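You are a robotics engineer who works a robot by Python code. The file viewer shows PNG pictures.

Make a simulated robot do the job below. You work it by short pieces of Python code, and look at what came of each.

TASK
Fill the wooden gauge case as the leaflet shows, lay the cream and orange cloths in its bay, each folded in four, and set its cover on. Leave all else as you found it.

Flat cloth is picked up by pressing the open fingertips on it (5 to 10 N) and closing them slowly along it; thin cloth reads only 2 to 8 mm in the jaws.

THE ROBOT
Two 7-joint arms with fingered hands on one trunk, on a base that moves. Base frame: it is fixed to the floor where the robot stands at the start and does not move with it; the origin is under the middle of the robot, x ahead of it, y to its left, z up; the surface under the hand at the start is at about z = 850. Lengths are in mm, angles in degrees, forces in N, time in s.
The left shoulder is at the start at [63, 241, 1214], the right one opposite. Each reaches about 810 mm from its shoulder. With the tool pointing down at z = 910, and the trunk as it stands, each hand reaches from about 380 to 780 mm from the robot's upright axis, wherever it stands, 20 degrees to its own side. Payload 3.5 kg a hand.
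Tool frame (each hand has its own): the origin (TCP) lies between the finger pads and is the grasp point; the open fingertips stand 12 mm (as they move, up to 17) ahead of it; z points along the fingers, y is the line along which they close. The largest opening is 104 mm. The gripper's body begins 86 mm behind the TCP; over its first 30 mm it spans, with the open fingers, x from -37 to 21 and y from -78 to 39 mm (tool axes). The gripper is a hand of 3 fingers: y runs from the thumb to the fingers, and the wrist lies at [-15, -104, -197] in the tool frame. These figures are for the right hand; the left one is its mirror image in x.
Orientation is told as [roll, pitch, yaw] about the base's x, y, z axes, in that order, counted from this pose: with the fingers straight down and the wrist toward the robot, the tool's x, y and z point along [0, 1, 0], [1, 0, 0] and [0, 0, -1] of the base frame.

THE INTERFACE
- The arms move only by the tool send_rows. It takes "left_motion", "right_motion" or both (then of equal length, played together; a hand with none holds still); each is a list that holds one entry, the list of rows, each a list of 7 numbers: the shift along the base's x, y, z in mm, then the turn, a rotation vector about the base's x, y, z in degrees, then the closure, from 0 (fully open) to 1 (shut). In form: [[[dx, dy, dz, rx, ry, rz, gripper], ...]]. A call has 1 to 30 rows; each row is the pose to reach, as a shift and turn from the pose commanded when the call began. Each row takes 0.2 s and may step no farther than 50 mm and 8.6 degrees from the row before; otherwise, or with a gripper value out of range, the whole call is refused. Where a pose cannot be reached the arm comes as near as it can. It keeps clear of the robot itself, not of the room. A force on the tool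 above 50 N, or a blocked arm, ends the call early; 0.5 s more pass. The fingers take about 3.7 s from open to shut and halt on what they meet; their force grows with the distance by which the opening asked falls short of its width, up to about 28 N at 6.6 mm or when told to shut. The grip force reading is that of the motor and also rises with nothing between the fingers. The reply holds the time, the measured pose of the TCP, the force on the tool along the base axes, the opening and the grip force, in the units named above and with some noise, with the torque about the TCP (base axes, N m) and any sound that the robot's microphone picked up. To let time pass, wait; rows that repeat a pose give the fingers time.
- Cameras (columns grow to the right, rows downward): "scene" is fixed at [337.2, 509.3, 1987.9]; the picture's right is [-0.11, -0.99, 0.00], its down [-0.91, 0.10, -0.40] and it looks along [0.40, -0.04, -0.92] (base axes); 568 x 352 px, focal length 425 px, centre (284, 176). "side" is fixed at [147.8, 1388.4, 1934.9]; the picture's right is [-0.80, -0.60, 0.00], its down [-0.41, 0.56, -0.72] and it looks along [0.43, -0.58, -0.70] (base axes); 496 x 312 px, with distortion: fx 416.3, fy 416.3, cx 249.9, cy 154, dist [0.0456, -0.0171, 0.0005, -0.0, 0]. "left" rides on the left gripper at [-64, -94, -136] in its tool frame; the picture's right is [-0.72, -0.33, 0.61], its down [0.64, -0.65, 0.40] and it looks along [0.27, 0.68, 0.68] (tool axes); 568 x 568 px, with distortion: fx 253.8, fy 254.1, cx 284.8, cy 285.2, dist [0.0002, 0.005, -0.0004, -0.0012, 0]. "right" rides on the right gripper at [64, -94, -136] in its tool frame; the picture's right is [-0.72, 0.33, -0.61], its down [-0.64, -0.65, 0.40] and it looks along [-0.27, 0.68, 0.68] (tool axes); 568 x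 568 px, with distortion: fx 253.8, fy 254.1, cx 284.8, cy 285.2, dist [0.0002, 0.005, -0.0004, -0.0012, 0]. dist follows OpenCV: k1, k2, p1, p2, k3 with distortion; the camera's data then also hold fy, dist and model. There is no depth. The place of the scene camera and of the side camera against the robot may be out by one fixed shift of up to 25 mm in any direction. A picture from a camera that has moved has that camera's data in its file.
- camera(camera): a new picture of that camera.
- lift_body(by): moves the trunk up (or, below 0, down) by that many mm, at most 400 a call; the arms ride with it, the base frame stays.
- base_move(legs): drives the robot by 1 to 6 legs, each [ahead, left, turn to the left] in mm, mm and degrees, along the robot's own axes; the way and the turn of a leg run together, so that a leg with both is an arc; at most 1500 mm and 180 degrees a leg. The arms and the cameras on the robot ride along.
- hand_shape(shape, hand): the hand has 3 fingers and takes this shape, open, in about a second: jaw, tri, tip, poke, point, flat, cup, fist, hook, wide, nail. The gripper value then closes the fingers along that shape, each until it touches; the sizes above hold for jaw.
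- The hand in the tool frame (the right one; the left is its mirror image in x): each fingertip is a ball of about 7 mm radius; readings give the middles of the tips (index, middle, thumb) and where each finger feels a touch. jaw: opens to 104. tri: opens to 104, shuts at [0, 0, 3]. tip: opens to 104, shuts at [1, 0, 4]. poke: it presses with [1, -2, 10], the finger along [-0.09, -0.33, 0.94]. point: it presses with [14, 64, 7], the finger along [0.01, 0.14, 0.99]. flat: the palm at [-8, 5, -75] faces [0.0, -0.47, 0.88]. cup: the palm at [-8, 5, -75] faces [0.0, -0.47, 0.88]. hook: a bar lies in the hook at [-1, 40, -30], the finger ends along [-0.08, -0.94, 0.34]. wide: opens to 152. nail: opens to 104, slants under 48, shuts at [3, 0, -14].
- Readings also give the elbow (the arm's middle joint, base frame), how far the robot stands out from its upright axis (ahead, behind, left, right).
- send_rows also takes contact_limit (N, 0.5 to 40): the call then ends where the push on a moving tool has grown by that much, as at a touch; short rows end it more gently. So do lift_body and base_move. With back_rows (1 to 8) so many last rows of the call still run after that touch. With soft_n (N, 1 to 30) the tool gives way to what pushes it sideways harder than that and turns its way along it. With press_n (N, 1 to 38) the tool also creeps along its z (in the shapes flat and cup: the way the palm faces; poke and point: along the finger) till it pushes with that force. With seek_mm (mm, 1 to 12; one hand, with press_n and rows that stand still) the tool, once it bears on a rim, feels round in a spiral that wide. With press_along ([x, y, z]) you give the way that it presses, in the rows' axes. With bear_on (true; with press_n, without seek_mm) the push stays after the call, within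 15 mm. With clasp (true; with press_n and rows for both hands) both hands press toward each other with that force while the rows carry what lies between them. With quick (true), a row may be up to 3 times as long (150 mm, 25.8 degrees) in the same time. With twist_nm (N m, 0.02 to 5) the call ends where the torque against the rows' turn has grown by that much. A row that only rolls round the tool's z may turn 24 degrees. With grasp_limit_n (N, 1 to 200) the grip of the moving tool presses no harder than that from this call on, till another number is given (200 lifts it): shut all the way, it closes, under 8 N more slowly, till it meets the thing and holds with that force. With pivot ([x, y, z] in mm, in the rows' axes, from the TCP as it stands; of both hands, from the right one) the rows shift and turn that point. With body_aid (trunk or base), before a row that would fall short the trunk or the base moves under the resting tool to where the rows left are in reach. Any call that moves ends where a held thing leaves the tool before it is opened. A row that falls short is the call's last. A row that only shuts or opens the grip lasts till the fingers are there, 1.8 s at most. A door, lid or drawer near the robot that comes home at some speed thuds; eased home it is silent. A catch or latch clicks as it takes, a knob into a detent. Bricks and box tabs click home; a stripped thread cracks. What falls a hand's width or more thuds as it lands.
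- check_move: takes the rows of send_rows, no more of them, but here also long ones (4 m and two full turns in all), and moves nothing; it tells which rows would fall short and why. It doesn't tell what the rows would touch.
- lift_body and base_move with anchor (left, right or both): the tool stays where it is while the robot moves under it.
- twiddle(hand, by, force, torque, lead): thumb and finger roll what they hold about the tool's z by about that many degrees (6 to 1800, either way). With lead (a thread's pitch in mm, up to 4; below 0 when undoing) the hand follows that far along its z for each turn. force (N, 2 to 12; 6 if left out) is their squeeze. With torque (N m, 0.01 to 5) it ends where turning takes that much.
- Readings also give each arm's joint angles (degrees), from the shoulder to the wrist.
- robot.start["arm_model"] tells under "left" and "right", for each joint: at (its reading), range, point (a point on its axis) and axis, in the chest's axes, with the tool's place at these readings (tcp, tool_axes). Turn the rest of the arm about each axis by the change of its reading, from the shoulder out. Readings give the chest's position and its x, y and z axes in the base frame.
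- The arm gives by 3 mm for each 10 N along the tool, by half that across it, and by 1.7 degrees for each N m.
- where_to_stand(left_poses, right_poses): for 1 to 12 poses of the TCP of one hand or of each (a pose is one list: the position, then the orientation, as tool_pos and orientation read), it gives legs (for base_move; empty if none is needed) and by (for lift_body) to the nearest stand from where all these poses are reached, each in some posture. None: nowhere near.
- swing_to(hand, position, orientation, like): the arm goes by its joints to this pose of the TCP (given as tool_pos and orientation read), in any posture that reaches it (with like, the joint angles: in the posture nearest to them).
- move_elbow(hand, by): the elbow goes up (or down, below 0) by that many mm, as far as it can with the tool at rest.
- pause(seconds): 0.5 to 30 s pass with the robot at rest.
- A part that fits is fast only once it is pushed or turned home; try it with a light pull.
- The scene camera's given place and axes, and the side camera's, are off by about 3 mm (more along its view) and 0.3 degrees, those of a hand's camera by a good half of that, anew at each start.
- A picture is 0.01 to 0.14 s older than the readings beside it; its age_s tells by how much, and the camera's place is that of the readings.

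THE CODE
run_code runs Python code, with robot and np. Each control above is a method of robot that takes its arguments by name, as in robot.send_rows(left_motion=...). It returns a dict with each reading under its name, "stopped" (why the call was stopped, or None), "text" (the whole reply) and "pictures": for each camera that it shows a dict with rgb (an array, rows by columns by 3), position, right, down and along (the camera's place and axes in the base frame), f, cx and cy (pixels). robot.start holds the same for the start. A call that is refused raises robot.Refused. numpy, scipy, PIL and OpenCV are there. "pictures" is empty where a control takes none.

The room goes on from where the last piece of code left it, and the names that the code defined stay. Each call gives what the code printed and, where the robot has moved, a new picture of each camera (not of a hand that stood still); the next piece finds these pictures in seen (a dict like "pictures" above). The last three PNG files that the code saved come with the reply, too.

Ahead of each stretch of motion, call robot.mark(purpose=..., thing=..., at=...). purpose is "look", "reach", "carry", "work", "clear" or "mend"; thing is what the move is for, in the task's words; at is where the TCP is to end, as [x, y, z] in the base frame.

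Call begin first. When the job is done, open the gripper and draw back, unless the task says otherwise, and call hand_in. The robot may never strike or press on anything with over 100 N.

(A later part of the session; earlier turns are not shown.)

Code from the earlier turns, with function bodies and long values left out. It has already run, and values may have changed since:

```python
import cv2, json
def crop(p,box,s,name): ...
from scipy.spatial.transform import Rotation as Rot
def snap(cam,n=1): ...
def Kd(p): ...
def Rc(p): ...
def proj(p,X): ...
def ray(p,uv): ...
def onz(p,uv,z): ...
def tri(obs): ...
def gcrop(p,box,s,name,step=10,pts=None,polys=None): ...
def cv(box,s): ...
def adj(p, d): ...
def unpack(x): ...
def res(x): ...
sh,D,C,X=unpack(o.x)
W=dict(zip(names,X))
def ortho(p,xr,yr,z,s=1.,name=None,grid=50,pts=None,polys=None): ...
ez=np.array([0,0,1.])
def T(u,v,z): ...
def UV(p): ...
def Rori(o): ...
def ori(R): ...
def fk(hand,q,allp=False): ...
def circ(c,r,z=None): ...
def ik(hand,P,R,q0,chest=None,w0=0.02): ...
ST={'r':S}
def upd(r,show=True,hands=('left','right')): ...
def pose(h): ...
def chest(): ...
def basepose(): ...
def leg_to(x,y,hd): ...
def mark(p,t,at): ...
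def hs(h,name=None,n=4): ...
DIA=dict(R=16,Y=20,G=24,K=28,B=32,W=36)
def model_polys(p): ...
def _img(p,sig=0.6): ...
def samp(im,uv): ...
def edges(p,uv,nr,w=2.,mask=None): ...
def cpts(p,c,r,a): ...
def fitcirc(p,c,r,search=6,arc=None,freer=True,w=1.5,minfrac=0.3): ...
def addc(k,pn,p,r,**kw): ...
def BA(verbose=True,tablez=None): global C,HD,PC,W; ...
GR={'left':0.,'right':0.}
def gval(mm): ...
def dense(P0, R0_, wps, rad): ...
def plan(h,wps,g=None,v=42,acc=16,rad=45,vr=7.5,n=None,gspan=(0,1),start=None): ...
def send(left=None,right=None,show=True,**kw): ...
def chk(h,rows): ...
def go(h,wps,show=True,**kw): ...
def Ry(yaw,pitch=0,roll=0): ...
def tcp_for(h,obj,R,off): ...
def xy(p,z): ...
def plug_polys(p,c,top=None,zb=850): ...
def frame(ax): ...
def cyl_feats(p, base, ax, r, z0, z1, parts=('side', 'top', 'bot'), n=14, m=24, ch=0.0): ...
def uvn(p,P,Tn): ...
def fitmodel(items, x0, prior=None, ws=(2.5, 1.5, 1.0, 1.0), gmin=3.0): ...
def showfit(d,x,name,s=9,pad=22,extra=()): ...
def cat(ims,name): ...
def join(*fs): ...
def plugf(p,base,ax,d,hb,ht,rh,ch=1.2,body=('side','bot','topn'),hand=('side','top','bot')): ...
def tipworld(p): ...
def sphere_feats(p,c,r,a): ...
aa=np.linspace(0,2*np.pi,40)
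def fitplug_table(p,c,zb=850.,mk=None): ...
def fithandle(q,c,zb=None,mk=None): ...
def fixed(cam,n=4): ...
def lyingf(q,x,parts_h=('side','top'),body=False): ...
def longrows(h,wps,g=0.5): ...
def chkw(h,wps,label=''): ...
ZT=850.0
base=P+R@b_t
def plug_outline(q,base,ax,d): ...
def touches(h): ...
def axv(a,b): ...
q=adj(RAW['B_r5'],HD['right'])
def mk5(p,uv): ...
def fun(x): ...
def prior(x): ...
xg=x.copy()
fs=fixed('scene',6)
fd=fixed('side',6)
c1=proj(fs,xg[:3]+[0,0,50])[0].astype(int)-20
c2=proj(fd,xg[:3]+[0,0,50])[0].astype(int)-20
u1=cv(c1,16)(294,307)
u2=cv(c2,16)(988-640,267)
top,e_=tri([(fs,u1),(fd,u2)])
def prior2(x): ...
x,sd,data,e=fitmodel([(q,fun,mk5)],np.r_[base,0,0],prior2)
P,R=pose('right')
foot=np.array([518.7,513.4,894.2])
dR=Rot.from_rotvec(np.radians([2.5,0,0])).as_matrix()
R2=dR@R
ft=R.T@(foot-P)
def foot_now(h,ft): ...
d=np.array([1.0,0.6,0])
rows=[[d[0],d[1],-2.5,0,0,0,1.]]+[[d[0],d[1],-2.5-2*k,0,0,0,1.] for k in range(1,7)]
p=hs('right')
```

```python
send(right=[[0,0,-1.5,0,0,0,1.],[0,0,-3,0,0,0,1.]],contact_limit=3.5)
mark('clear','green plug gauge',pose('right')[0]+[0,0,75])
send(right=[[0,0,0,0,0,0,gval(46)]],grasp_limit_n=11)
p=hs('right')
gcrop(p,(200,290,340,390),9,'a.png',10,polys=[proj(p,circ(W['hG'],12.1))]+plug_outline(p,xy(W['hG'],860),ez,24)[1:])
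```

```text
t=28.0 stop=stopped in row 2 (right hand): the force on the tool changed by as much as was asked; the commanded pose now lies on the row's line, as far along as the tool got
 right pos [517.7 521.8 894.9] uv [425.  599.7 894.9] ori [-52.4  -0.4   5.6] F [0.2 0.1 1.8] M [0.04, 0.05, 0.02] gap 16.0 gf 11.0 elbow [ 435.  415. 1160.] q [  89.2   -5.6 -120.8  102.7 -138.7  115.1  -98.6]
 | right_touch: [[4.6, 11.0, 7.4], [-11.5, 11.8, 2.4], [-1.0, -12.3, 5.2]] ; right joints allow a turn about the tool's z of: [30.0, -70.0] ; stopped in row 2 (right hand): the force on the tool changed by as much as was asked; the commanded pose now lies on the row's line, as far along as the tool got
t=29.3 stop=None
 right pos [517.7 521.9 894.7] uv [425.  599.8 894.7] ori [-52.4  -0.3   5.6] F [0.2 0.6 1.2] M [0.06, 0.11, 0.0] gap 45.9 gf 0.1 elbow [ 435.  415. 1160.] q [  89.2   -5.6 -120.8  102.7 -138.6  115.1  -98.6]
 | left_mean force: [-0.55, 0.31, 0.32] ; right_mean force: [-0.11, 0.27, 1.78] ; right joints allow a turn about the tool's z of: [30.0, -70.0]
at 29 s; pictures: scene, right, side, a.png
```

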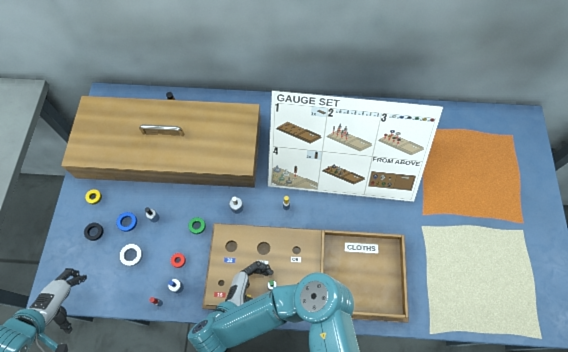

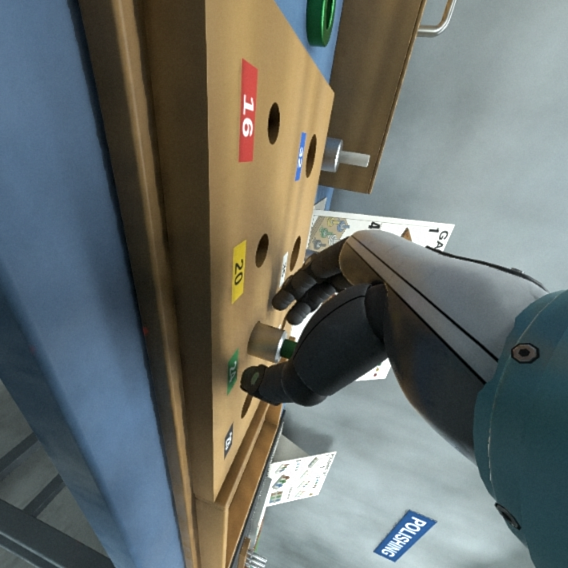

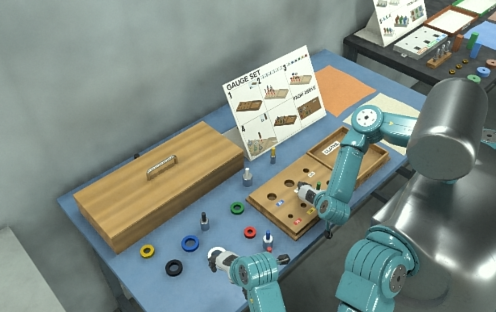

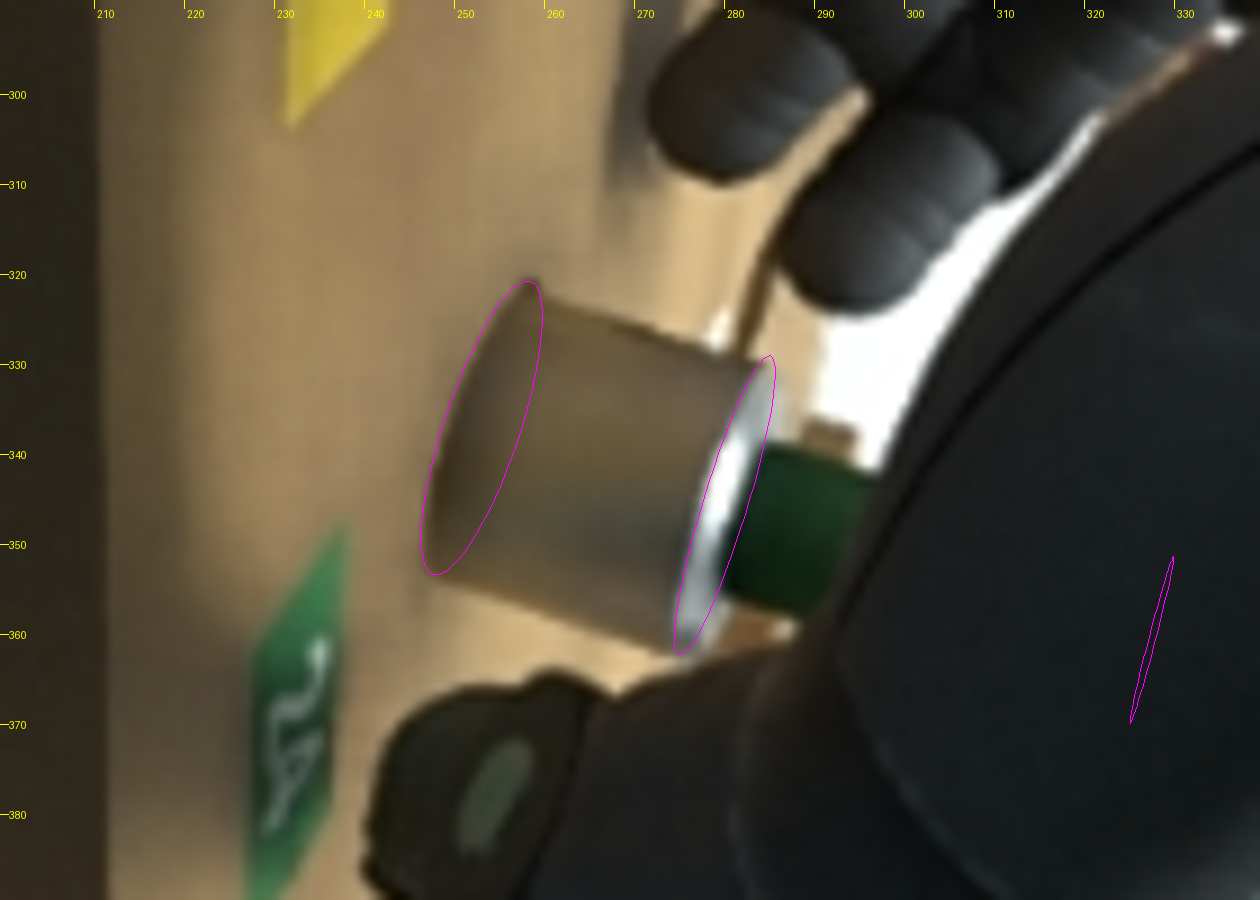

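```python
P,R=pose('right')
Rg=Ry(10)
mark('clear','green plug gauge',P+[0,0,75])
pre=xy(W['ytop'],975)
rows=plan('right',[(P+[0,0,75],None),(xy(T(560,575,0),1000),Ry(12,0,-15)),(pre,Rg)],rad=35)
chk('right',rows)
send(right=rows[:4],show=False) if False else None
mark('reach','yellow plug gauge',xy(W['ytop'],908))
send(right=rows)
upd(robot.hand_shape(shape='tri',hand='right'),hands=['right']); GR['right']=0.
print(ST['r']['right_fingertips'])
```

```text
check right 12 every row is in reach
right fingertips at the last pose, as now bent (base frame): [[770.0, 459.0, 971.0], [769.0, 443.0, 971.0], [707.0, 453.0, 972.0]]
t=32.2 stop=None
 right pos [739.5 454.1 975.4] uv [654.9 569.4 975.4] ori [-0.1  0.5  0.5] F [-0.5 -0.1  0.1] M [0.01, -0.06, 0.02] gap 46.2 gf 0.1 elbow [ 410.  278. 1209.] q [  96.3   21.6  -97.5   72.2 -115.9   56.6 -129.3]
 | right joints allow a turn about the tool's z of: [70.0, -20.0]
t=33.1 stop=None
 right pos [739.1 453.9 975.3] uv [654.5 569.1 975.3] ori [-0.2  0.4  0.6] F [-0.5 -0.2 -0.1] M [0.02, -0.07, 0.02] gap 102.0 gf 0.1 elbow [ 410.  278. 1209.] q [  96.4   21.7  -97.6   72.4 -116.    56.6 -129.1]
[[7.6, 58.3, 3.0], [-9.4, 59.2, 3.5], [0.1, -59.1, 2.3]]
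at 33 s; pictures: scene, right, side
```

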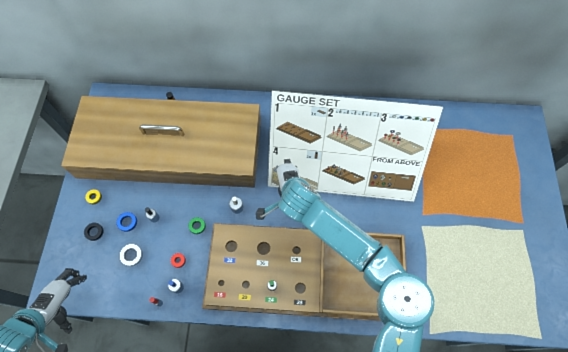

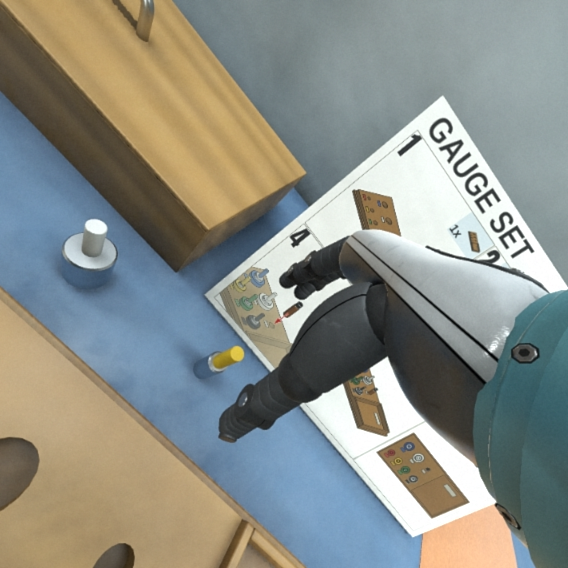

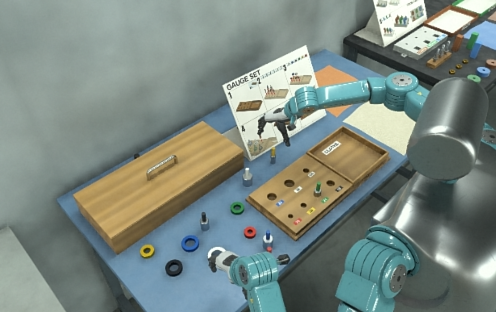

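```python
p=hs('right','B_r6')
x=fithandle(p,'Y'); xw=fithandle(p,'W')
OFFP={'right':[-0.2,0.3,0],'left':[0.2,0.3,0]}
gp=tcp_for('right',xy(x,907),Rg,OFFP['right'])
go('right',[(gp,Rg)],g=gval(30),n=13)
print(ST['r']['right_fingertips'])
p=hs('right','B_r7')
def mkh(p,uv): return np.ones(len(uv),bool)
P,R=pose('right')
fun=lambda x: plugf(p,np.array([x[0],x[1],ZT]),ez,20,39.7,74.1,6.35,body=('side','bot'),hand=('side','bot'))
x2,sd,data,e=fitmodel([(p,fun,None)],x); print(x2,'in tool',R.T@(xy(x2,P[2])-P))
showfit(data[0],x2,'a.png',s=9,pad=25,extra=[proj(p,sphere_feats(p,t,7,aa)[0]) for t in tipworld(p)])
```

```text
handle Y [738.8 454.9] model [739.2 454.4] e 0.10 1.0
handle W [751.5 594.6] model [751.3 595.1] e 0.12 0.9615384615384616
t=37.2 stop=None
 right pos [738.5 455.  906.3] uv [653.8 570.1 906.3] ori [0.  0.1 0.6] F [0.  0.2 0.3] M [-0.03, 0.04, -0.02] gap 28.9 gf 0.0 elbow [ 410.  286. 1173.] q [  89.5   20.1 -100.    68.9 -122.1   50.  -125.8]
 | right joints allow a turn about the tool's z of: [70.0, -20.0]
[[8.0, 21.9, 3.9], [-9.6, 22.1, 4.8], [0.2, -23.4, 3.0]]
[738.3 455. ] in tool [ 0.  -0.2  0. ]
at 37 s; pictures: scene, right, side, a.png
```

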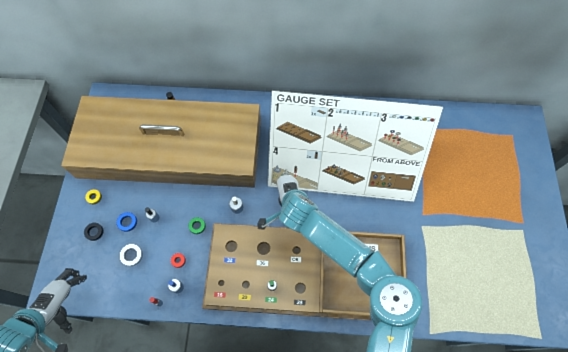

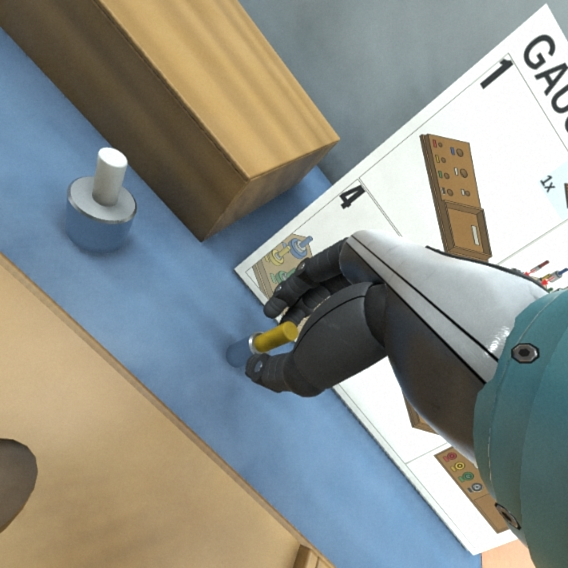

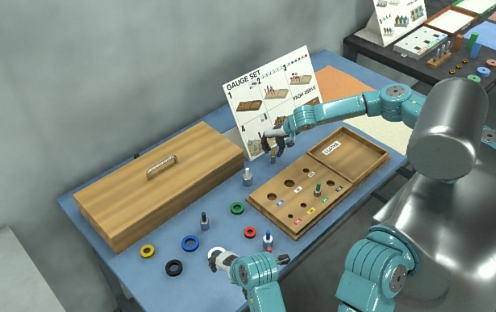

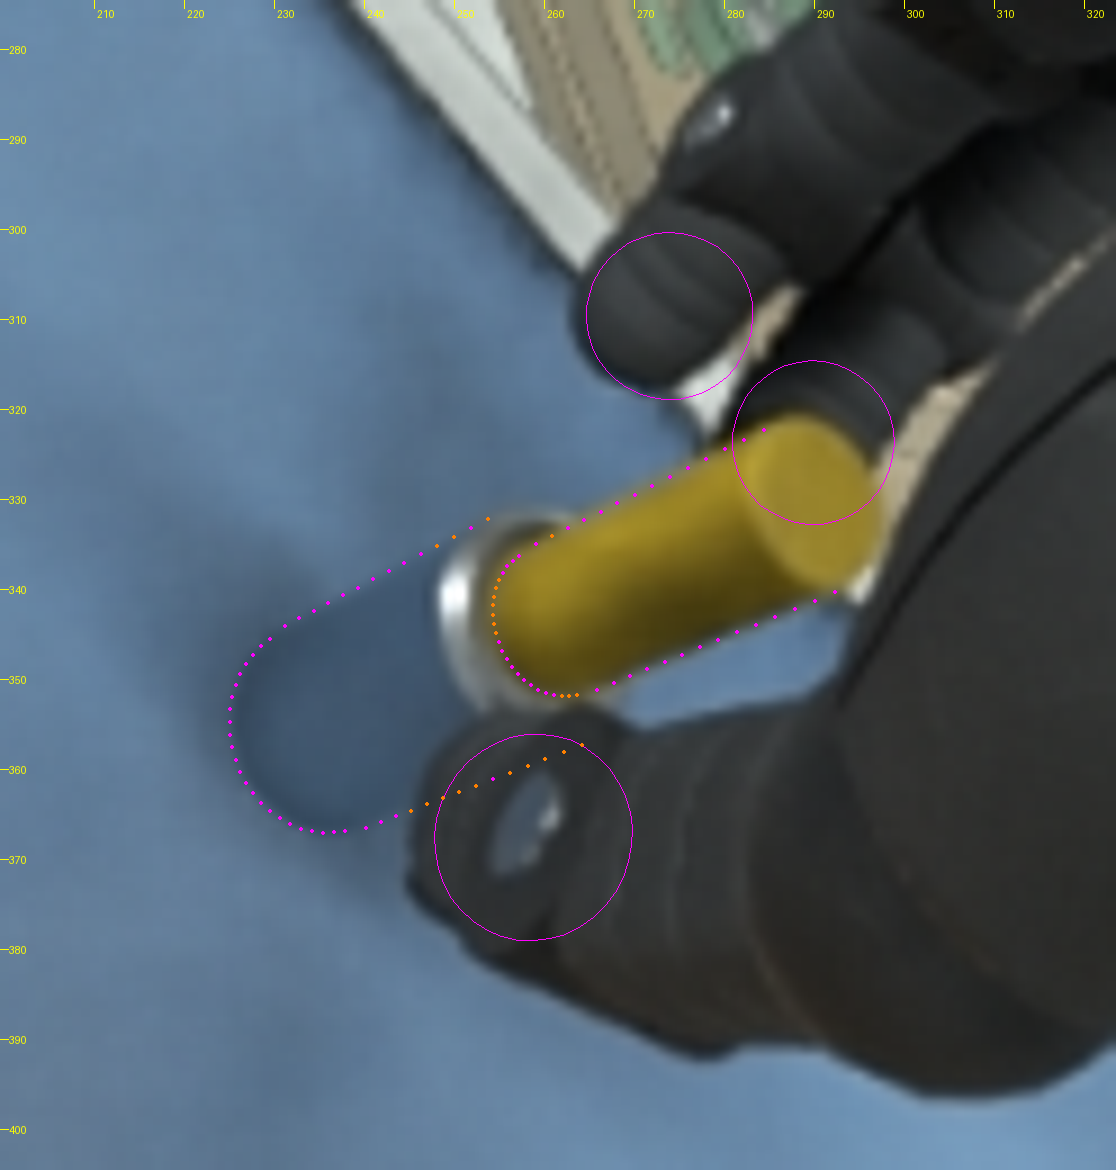

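```python
send(right=[[0,0,0,0,0,0,1.0]]*2,grasp_limit_n=6)
print(ST['r']['right_fingertips'])
p=hs('right'); P,R=pose('right')
gcrop(p,(205,280,325,400),9,'a.png',10,polys=plug_outline(p,xy(x2,ZT),ez,20))
```

```text
t=39.0 stop=None
 right pos [738.5 455.2 906.5] uv [653.7 570.3 906.5] ori [0.  0.1 0.6] F [-0.2  0.3  0.6] M [-0.05, 0.04, -0.01] gap 5.1 gf 4.4 elbow [ 410.  286. 1173.] q [  89.5   20.1 -100.    68.9 -122.1   50.  -125.8]
 | left_mean force: [0.05, 0.27, 0.08] ; right_mean force: [-0.23, 0.18, 0.57] ; right_touch: [[4.6, 4.7, 4.3], [-6.7, 5.7, 4.1], [-0.7, -4.5, 3.3]] ; right joints allow a turn about the tool's z of: [70.0, -20.0]
[[8.6, 5.3, 4.1], [-8.5, 10.5, 3.9], [1.0, -10.2, 2.5]]
at 39 s; pictures: scene, right, side, a.png
```

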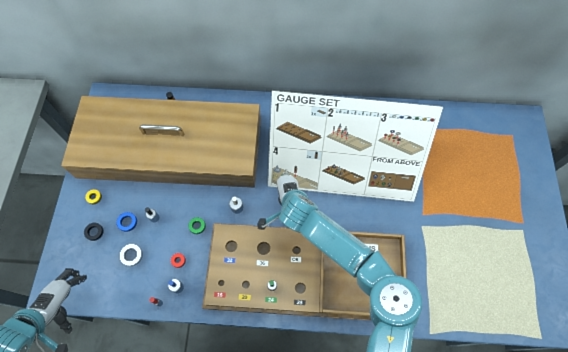

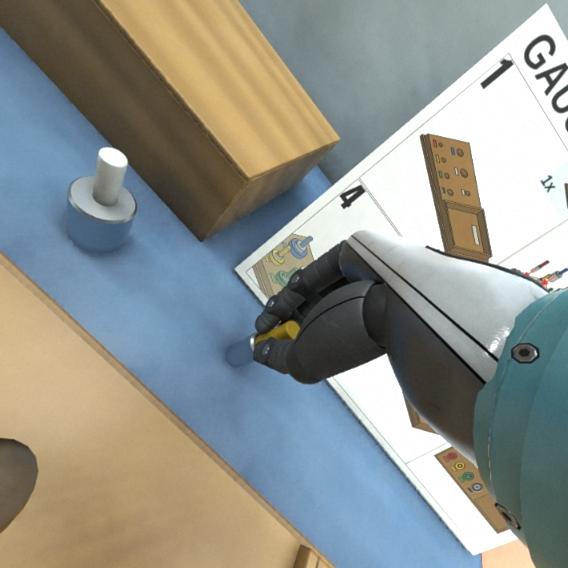

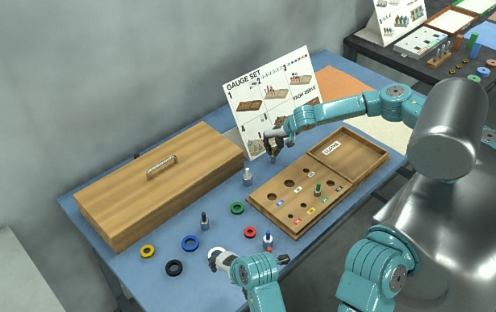

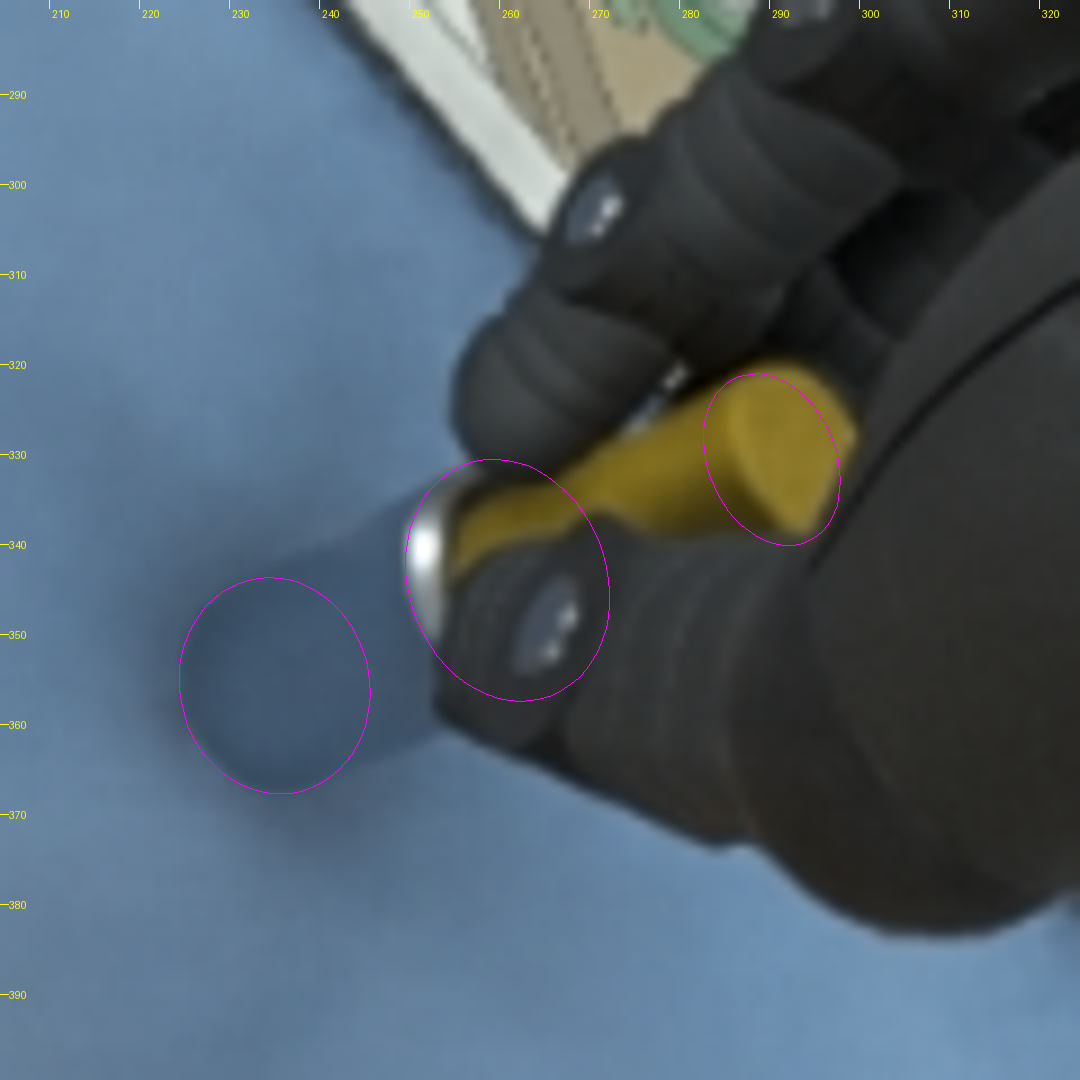

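```python
P,R=pose('right'); ftY=R.T@(xy(x2,ZT)-P); print(ftY)
tgt=tcp_for('right',xy(W['hY'],891),Rg,ftY)
mark('carry','yellow plug gauge',tcp_for('right',xy(W['hY'],861),Rg,ftY))
go('right',[(xy(P,975),Rg),(xy(tgt,975),Rg),(tgt,Rg)],rad=35,acc=12)
print(ST['r']['right_fingertips'])
p=hs('right','B_r8',6); P,R=pose('right')
gcrop(p,(185,280,325,400),9,'a.png',10,polys=plug_outline(p,P+R@ftY,ez,20)+[proj(p,circ(W['hY'],10.1))])
```

```text
[-0.2 -0.1 56.5]
t=41.6 stop=None
 right pos [528.7 582.7 947.5] uv [425.9 661.6 947.5] ori [ 0.  -0.2  0.6] F [-0.3  0.  -0.4] M [0.01, 0.03, 0.03] gap 6.5 gf 5.9 elbow [ 415.  291. 1195.] q [  94.1   18.9 -101.9  121.3 -136.3   84.6  -81.4]
 | right_touch: [[3.9, 4.0, 3.8], [-6.1, 6.0, 2.7], [-1.2, -5.3, 3.2]] ; right joints allow a turn about the tool's z of: [280.0, -60.0]
[[8.6, 5.3, 4.1], [-8.9, 9.8, 3.0], [1.0, -11.1, 1.8]]
at 42 s; pictures: scene, right, side, a.png
```

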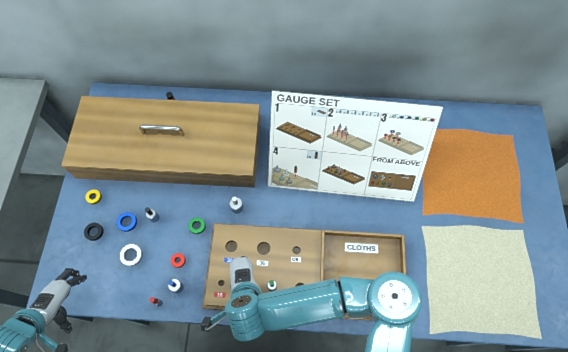

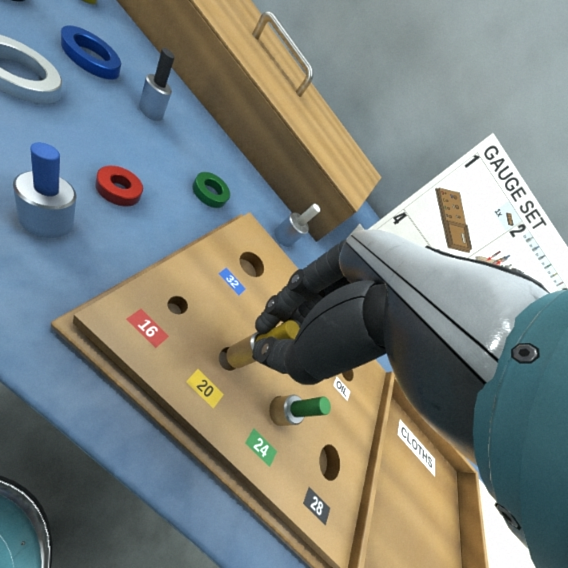

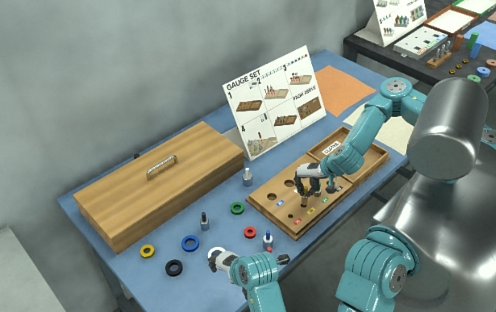

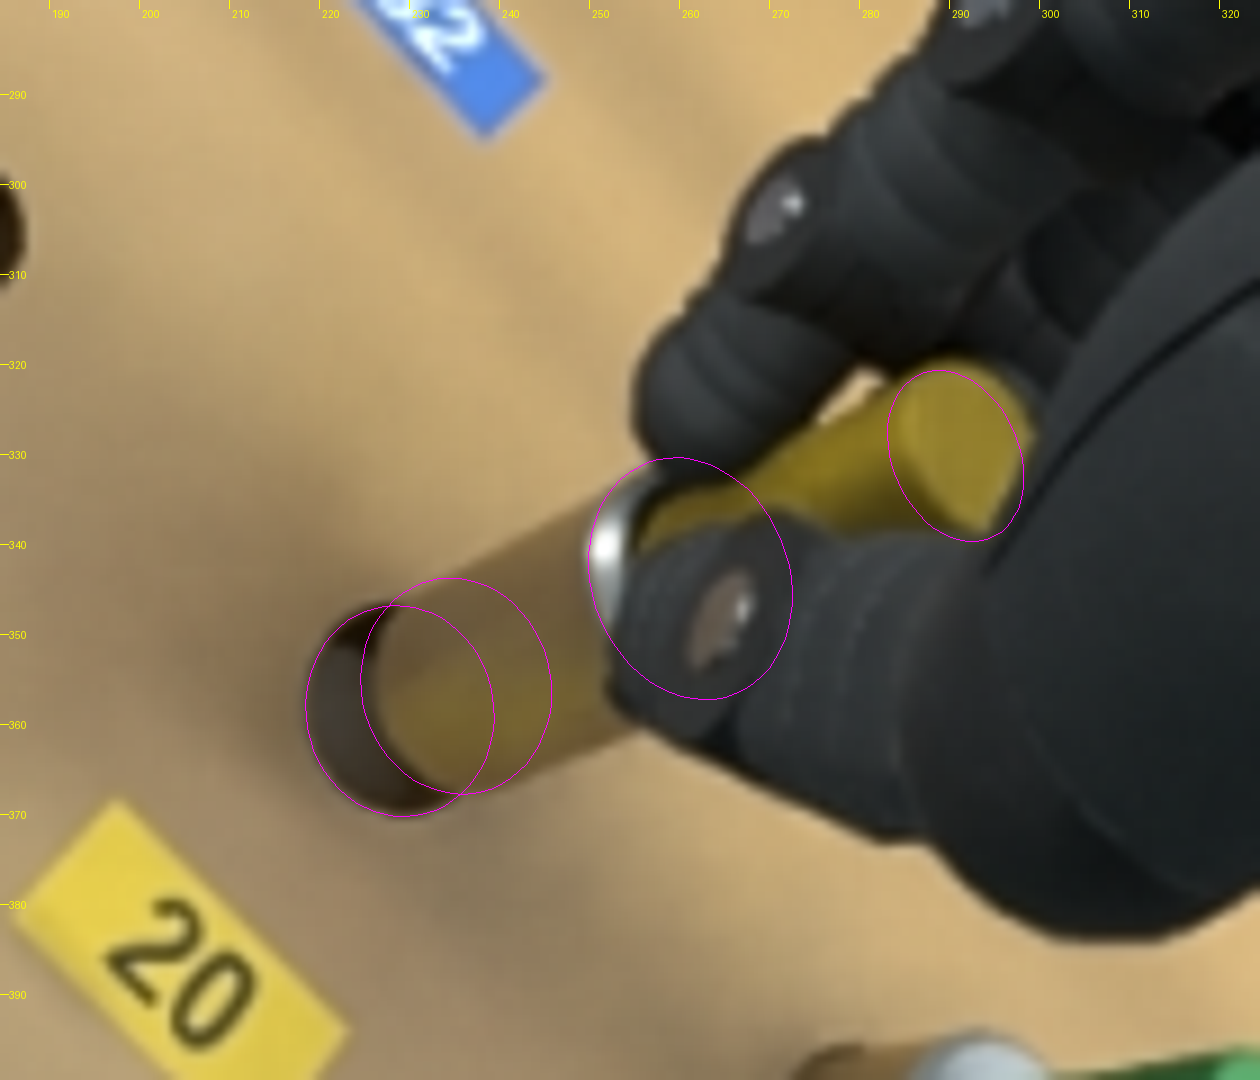

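```python
def darkmask(p,thr=62,grow=2):
    im=_img(p,0.6); g=(im.max(-1)<thr)&((im.max(-1)-im.min(-1))<16)
    g=cv2.morphologyEx(g.astype(np.uint8),cv2.MORPH_OPEN,np.ones((5,5),np.uint8))
    g=cv2.morphologyEx(g,cv2.MORPH_CLOSE,np.ones((9,9),np.uint8))
    n,lab,st,_=cv2.connectedComponentsWithStats(g); big=np.isin(lab,[i for i in range(1,n) if st[i,4]>1500])
    return cv2.dilate(big.astype(np.uint8),np.ones((2*grow+1,2*grow+1),np.uint8))>0
def mk_from(m):
    return lambda p,uv: ~m[np.clip(np.round(uv[:,1]).astype(int),0,m.shape[0]-1),np.clip(np.round(uv[:,0]).astype(int),0,m.shape[1]-1)]
def inhand(h,p,c,ft,hand=('top',),thr=72,name='a.png',zs=0.4):
    P,R=pose(h); f0=P+R@ft; d=DIA[c]; mk=mk_from(darkmask(p,thr))
    fun=lambda x: plugf(p,x[:3],axv(x[3],x[4]),d,39.7,74.1,6.35,body=('side','bot'),hand=hand)
    pr=lambda x: np.r_[(x[:2]-f0[:2])/2,(x[2]-f0[2])/zs,x[3:]/3]
    x,sd,data,e=fitmodel([(p,fun,mk)],np.r_[f0,0,0],pr,ws=(2.5,1.5,1,1))
    hc,hr,he,hf=fitcirc(p,W['h'+c],d/2+.1,search=0,arc=(-65,65),freer=False,w=1.5)
    print('foot',np.round(x,2).tolist(),'sd',np.round(sd,2).tolist(),'pred',f0,'hole',hc,'model',W['h'+c],'e %.2f %.2f'%(e,he))
    if name: showfit(data[0],x,name,s=9,pad=18,extra=[proj(p,circ(hc,hr))])
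    return x,hc
x,hc=inhand('right',p,'Y',ftY)
```

```text
foot [528.57, 581.98, 890.92, 6.0, -3.04] sd [0.36, 0.25, 0.4, 2.85, 1.74] pred [528.8 582.5 891. ] hole [529.3 582.5 879. ] model [529.2 582.3 879. ] e 0.07 0.06
at 42 s; pictures: a.png
```

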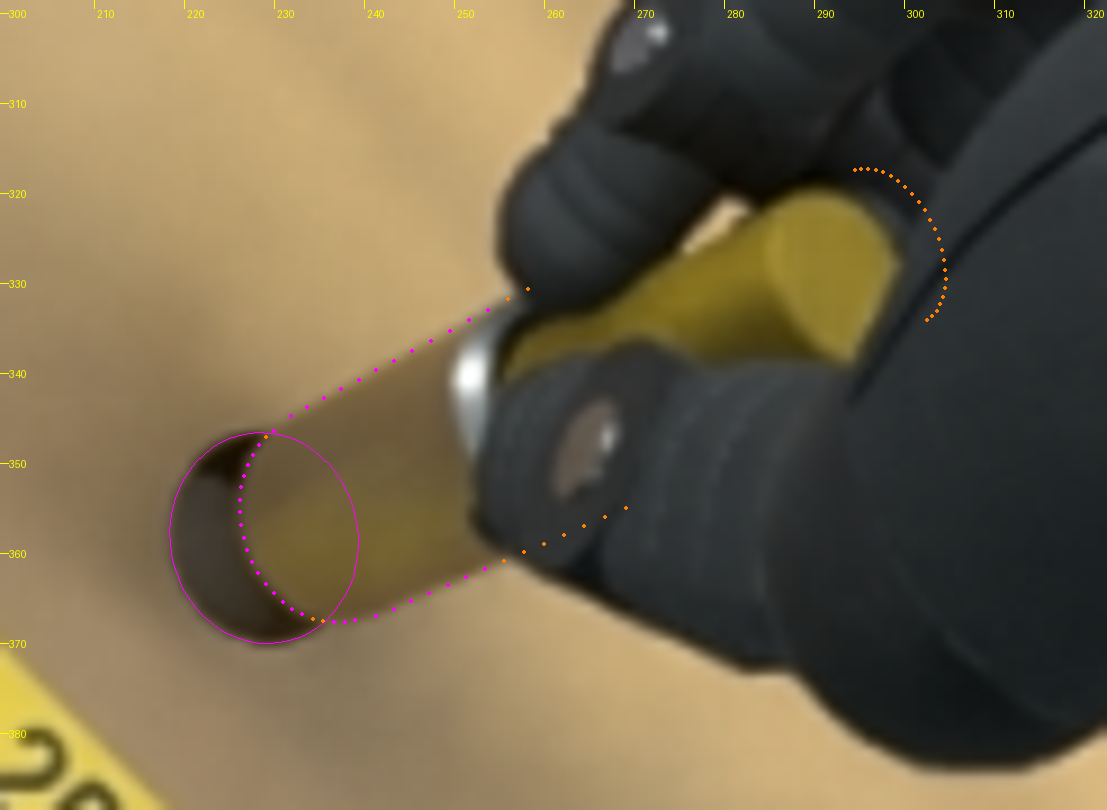

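```python
def inhand(h,p,c,ft,thr=72,name='a.png',zs=0.4,top=True,tilt_sd=2.):
    P,R=pose(h); f0=P+R@ft; d=DIA[c]; mk=mk_from(darkmask(p,thr)); m0=mk_from(darkmask(p,thr,0))
    fb=lambda x: cyl_feats(p,x[:3],axv(x[3],x[4]),d/2,0,39.7,('side','bot'),ch=1.2)
    fh=lambda x: cyl_feats(p,x[:3],axv(x[3],x[4]),6.35,39.7,74.1,('top','topn'),ch=.6)
    def mh(p,uv):
        cc=uv.mean(0); v=cc-uv; v/=np.linalg.norm(v,axis=1,keepdims=True); return m0(p,uv+2.5*v)
    pr=lambda x: np.r_[(x[:2]-f0[:2])/2,(x[2]-f0[2])/zs,x[3:]/tilt_sd]
    x,sd,data,e=fitmodel([(p,fb,mk)]+([(p,fh,mh)] if top else []),np.r_[f0,0,0],pr,ws=(2.5,1.5,1,1))
    hc,hr,he,hf=fitcirc(p,W['h'+c],d/2+.1,search=0,arc=(-65,65),freer=False,w=1.5)
    print('foot',np.round(x,2).tolist(),'sd',np.round(sd,2).tolist(),'pred',f0,'hole',hc,'model',W['h'+c],'e %.2f %.2f'%(e,he))
    if name: showfit(data[0],x,name,s=9,pad=18,extra=[proj(p,circ(hc,hr))]+plug_outline(p,x[:3],axv(x[3],x[4]),d)[1:])
    return x,hc
x,hc=inhand('right',p,'Y',ftY)
```

```text
foot [529.03, 581.57, 890.98, 1.14, 0.32] sd [0.17, 0.14, 0.37, 0.14, 0.12] pred [528.8 582.5 891. ] hole [529.3 582.5 879. ] model [529.2 582.3 879. ] e 0.18 0.06
at 42 s; pictures: a.png
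```

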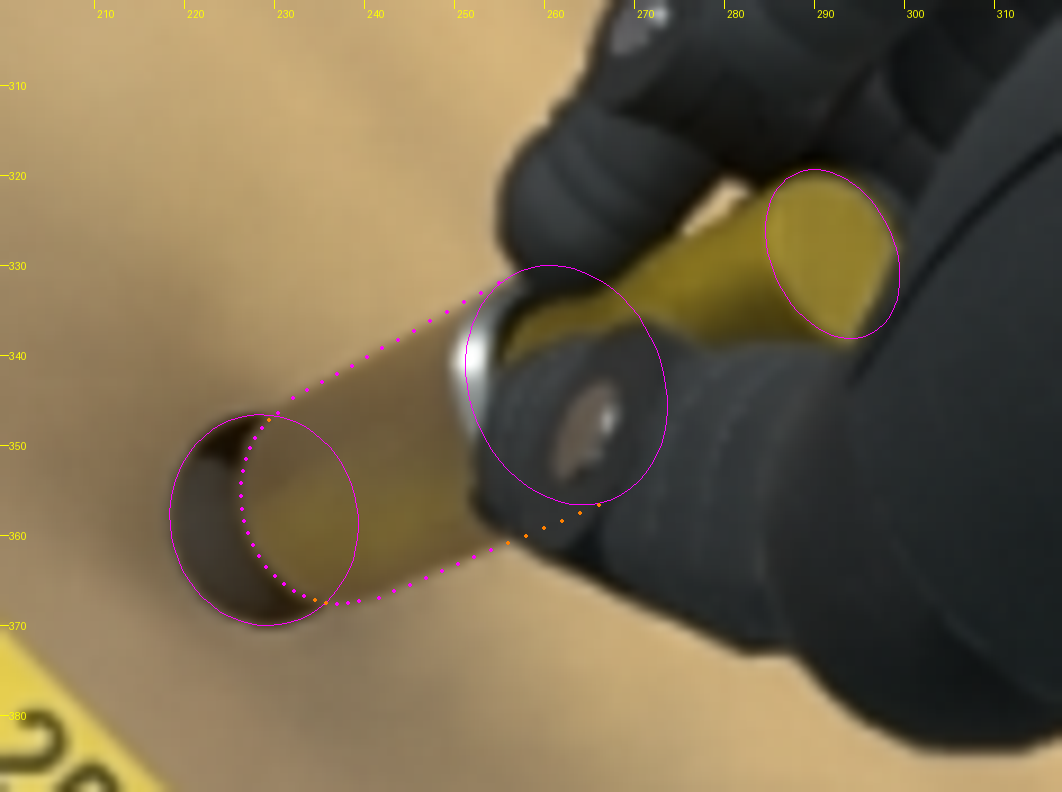

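```python
def insert(h,foot,ax,hc,zend,z1=None,step=3.5,lim=3.5,g=1.0,**kw):
    P,R=pose(h); rv=np.cross(ax,ez); rv=rv/max(np.linalg.norm(rv),1e-9)*np.degrees(np.arccos(np.clip(ax@ez,-1,1)))
    dR=Rot.from_rotvec(np.radians(rv)).as_matrix(); arm=dR@(P-foot)
    z1=hc[2]+4 if z1 is None else z1
    n1=max(2,int(np.ceil((foot[2]-z1)/4.5))); zs=list(np.linspace(foot[2],z1,n1+1)[1:])
    n2=int(np.ceil((z1-zend)/step)); zs+=list(np.linspace(z1,zend,n2+1)[1:])
    rows=[[float(v) for v in np.r_[xy(hc,z)+arm-P,rv,g]] for z in zs]
    r=send(**{h:rows},contact_limit=lim,**kw)
    P2,R2=pose(h); f=P2+R2@(R.T@(foot-P)); print('foot now',f); return f
f=insert('right',x[:3],axv(x[3],x[4]),hc,859.5)
p=hs('right')
gcrop(p,(205,280,325,400),8,'a.png',10,polys=plug_outline(p,xy(W['hY'],860.5),ez,20)[1:]+[proj(p,circ(W['hY'],10.1))])
```

```text
t=43.9 stop=None
 right pos [528.6 583.3 917.4] uv [425.7 662.2 917.4] ori [ 0.5 -1.3  0.6] F [-0.2  0.7  2.4] M [-0.05, 0.04, -0.03] gap 6.5 gf 6.1 elbow [ 414.  293. 1176.] q [  90.6   18.6 -105.3  120.1 -142.5   82.8  -79.3]
 | right_touch: [[3.9, 4.7, 4.3], [-5.9, 6.0, 2.8], [-1.4, -5.3, 2.7]] ; right joints allow a turn about the tool's z of: [290.0, -60.0]
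foot now [530.  582.7 860.9]
at 44 s; pictures: scene, right, side, a.png
```

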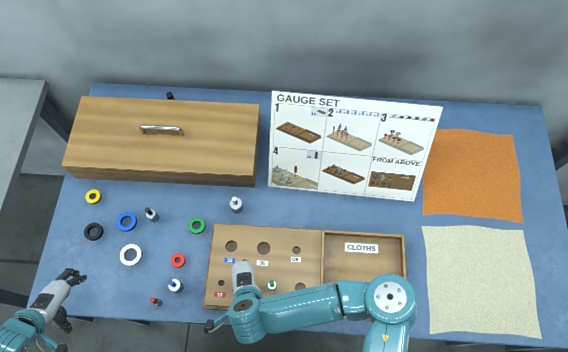

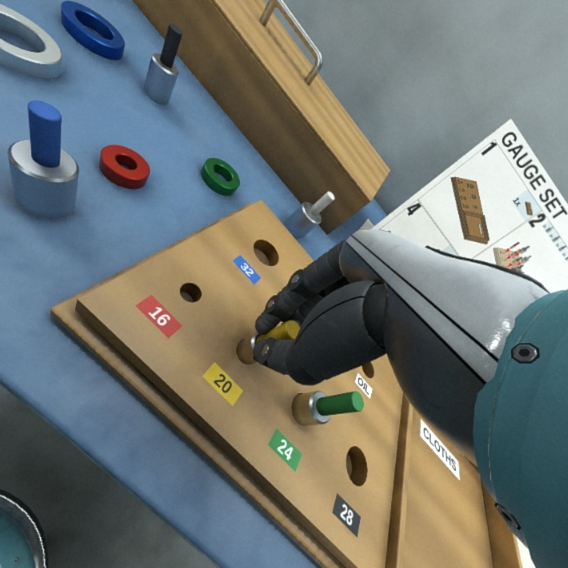

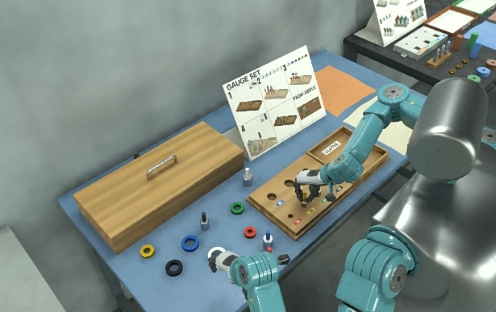

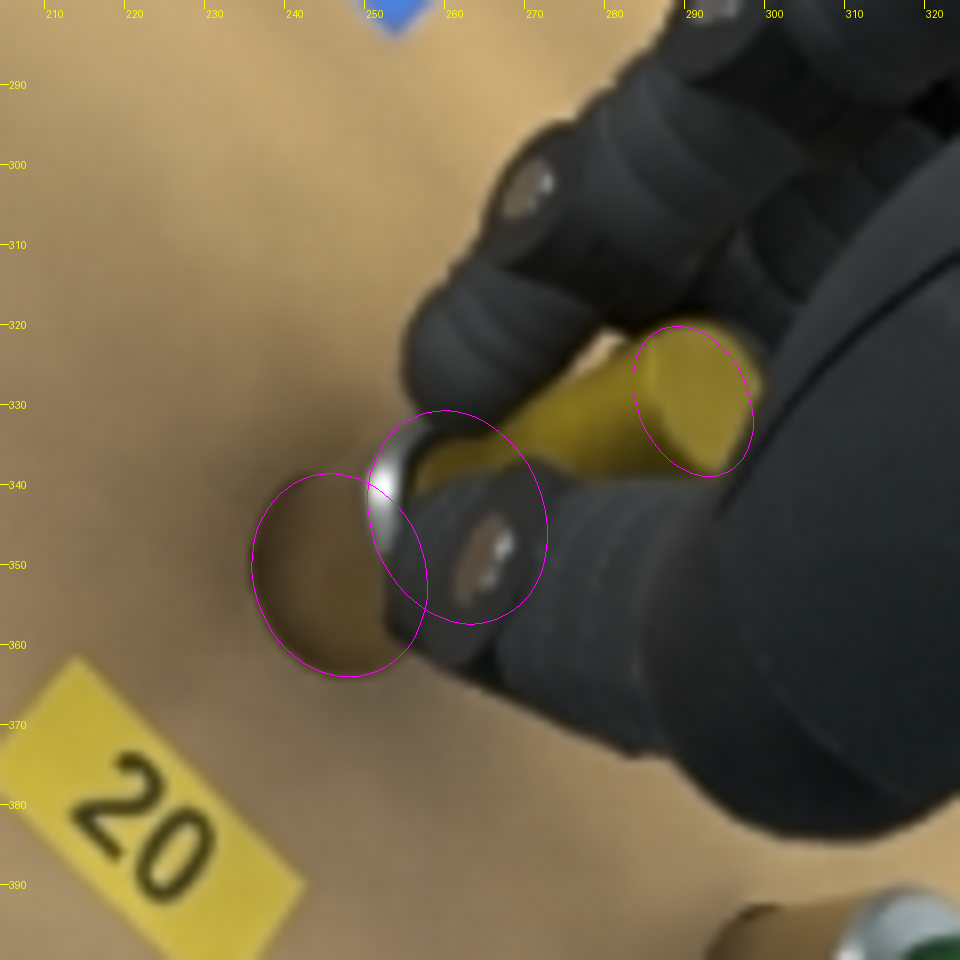

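```python
P,R=pose('right')
mark('clear','yellow plug gauge',xy(P,965))
send(right=[[0,0,0,0,0,0,gval(28)]],show=False)
Rg=Ry(20)
pre=xy(W['wtop'],950)
rows=plan('right',[(xy(P,975),None),(xy(pre,975),Rg),(pre,Rg)],g=gval(58),rad=30)
chkw('right',[(xy(P,975),R),(xy(pre,975),Rg),(xy(pre,886),Rg),(xy(pre,960),Rg),(xy(W['hW'],960),Rg),(xy(W['hW'],897),Rg)])
mark('reach','white plug gauge',xy(W['wtop'],886.5))
send(right=rows)
p=hs('right','B_r9'); xw=fithandle(p,'W')
fun=lambda x: plugf(p,np.array([x[0],x[1],ZT]),ez,36,39.7,74.1,6.35,body=('side','bot'),hand=('side','top'))
x2,sd,data,e=fitmodel([(p,fun,mk_from(darkmask(p,60)))],xw); print(x2)
showfit(data[0],x2,'a.png',s=8)
```

```text
-> every row is in reach | right fingertips at the last pose, as now bent (base frame): [[638.0, 541.0, 893.0], [641.0, 524.0, 893.0], [599.0, 525.0, 894.0]]
t=47.8 stop=None
 right pos [751.2 595.1 949.9] uv [643.3 710.4 949.9] ori [ 0.1 -0.3 10.2] F [-0.4  0.1  0.3] M [-0.02, -0.04, -0.02] gap 55.8 gf 0.2 elbow [ 437.  384. 1187.] q [  92.2    0.8  -96.8   55.5 -116.1   52.9 -133.9]
 | right joints allow a turn about the tool's z of: [50.0, -20.0]
handle W [751.  594.9] model [751.3 595.1] e 0.07 0.15384615384615385
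[750.3 594.2]
at 48 s; pictures: scene, right, side, a.png
```

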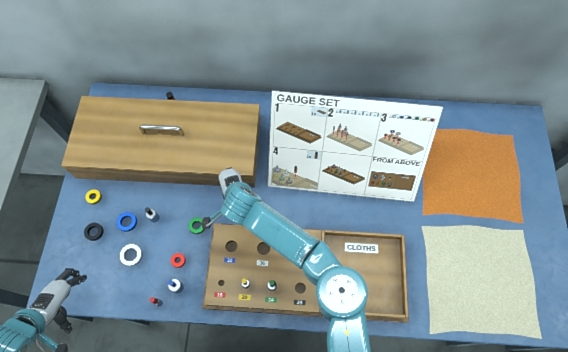

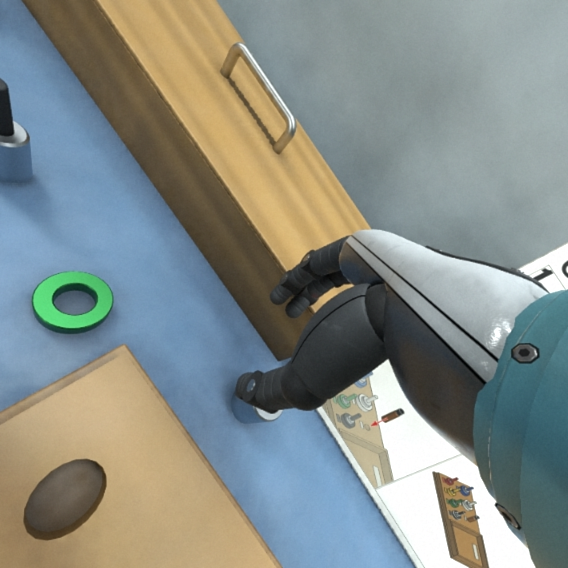

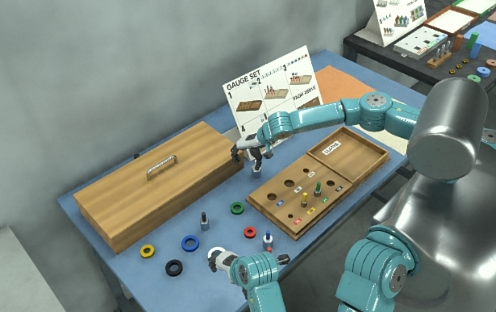

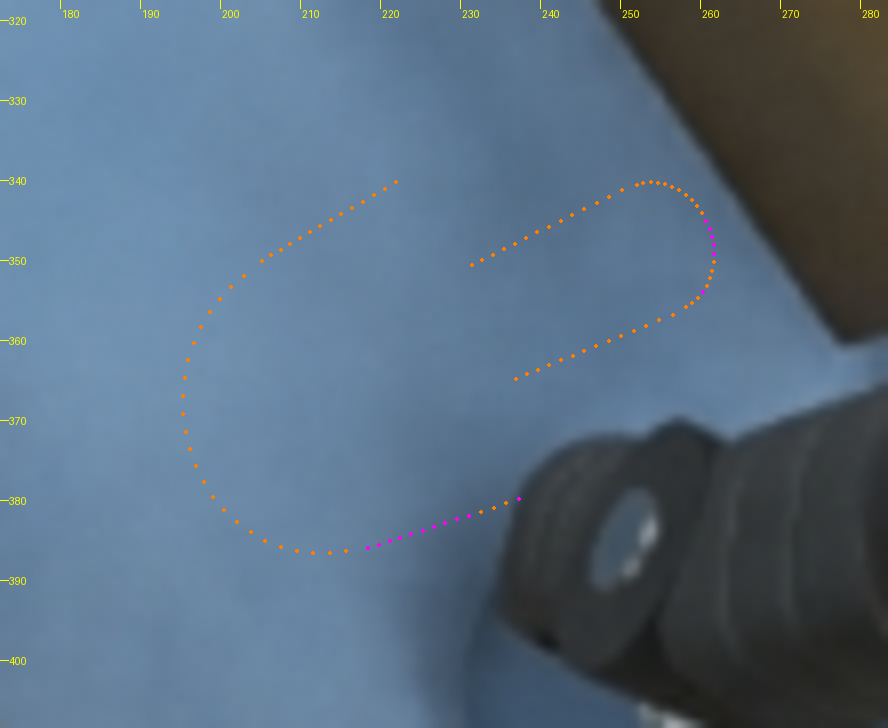

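```python
fs=fixed('scene',4); fd=fixed('side',4); p=hs('right','B_r9')
i1=gcrop(fd,(215,135,295,200),10,None,10,pts=proj(fd,[W['wtop'],xy(W['wtop'],850)]))
i2=gcrop(C['side'],(215,135,295,200),10,None,10)
cat([i1,i2],'a.png')
gcrop(p,(190,320,330,450),8,'b.png',10)
gcrop(fs,(60,150,420,330),4,'c.png',20,pts=[proj(fs,W[k])[0] for k in ['wtop','ktop','btop','rtop','rY','rK','rB','rW','rG','rR','hB','hR']])
```

```text
at 48 s; pictures: a.png, b.png, c.png
```

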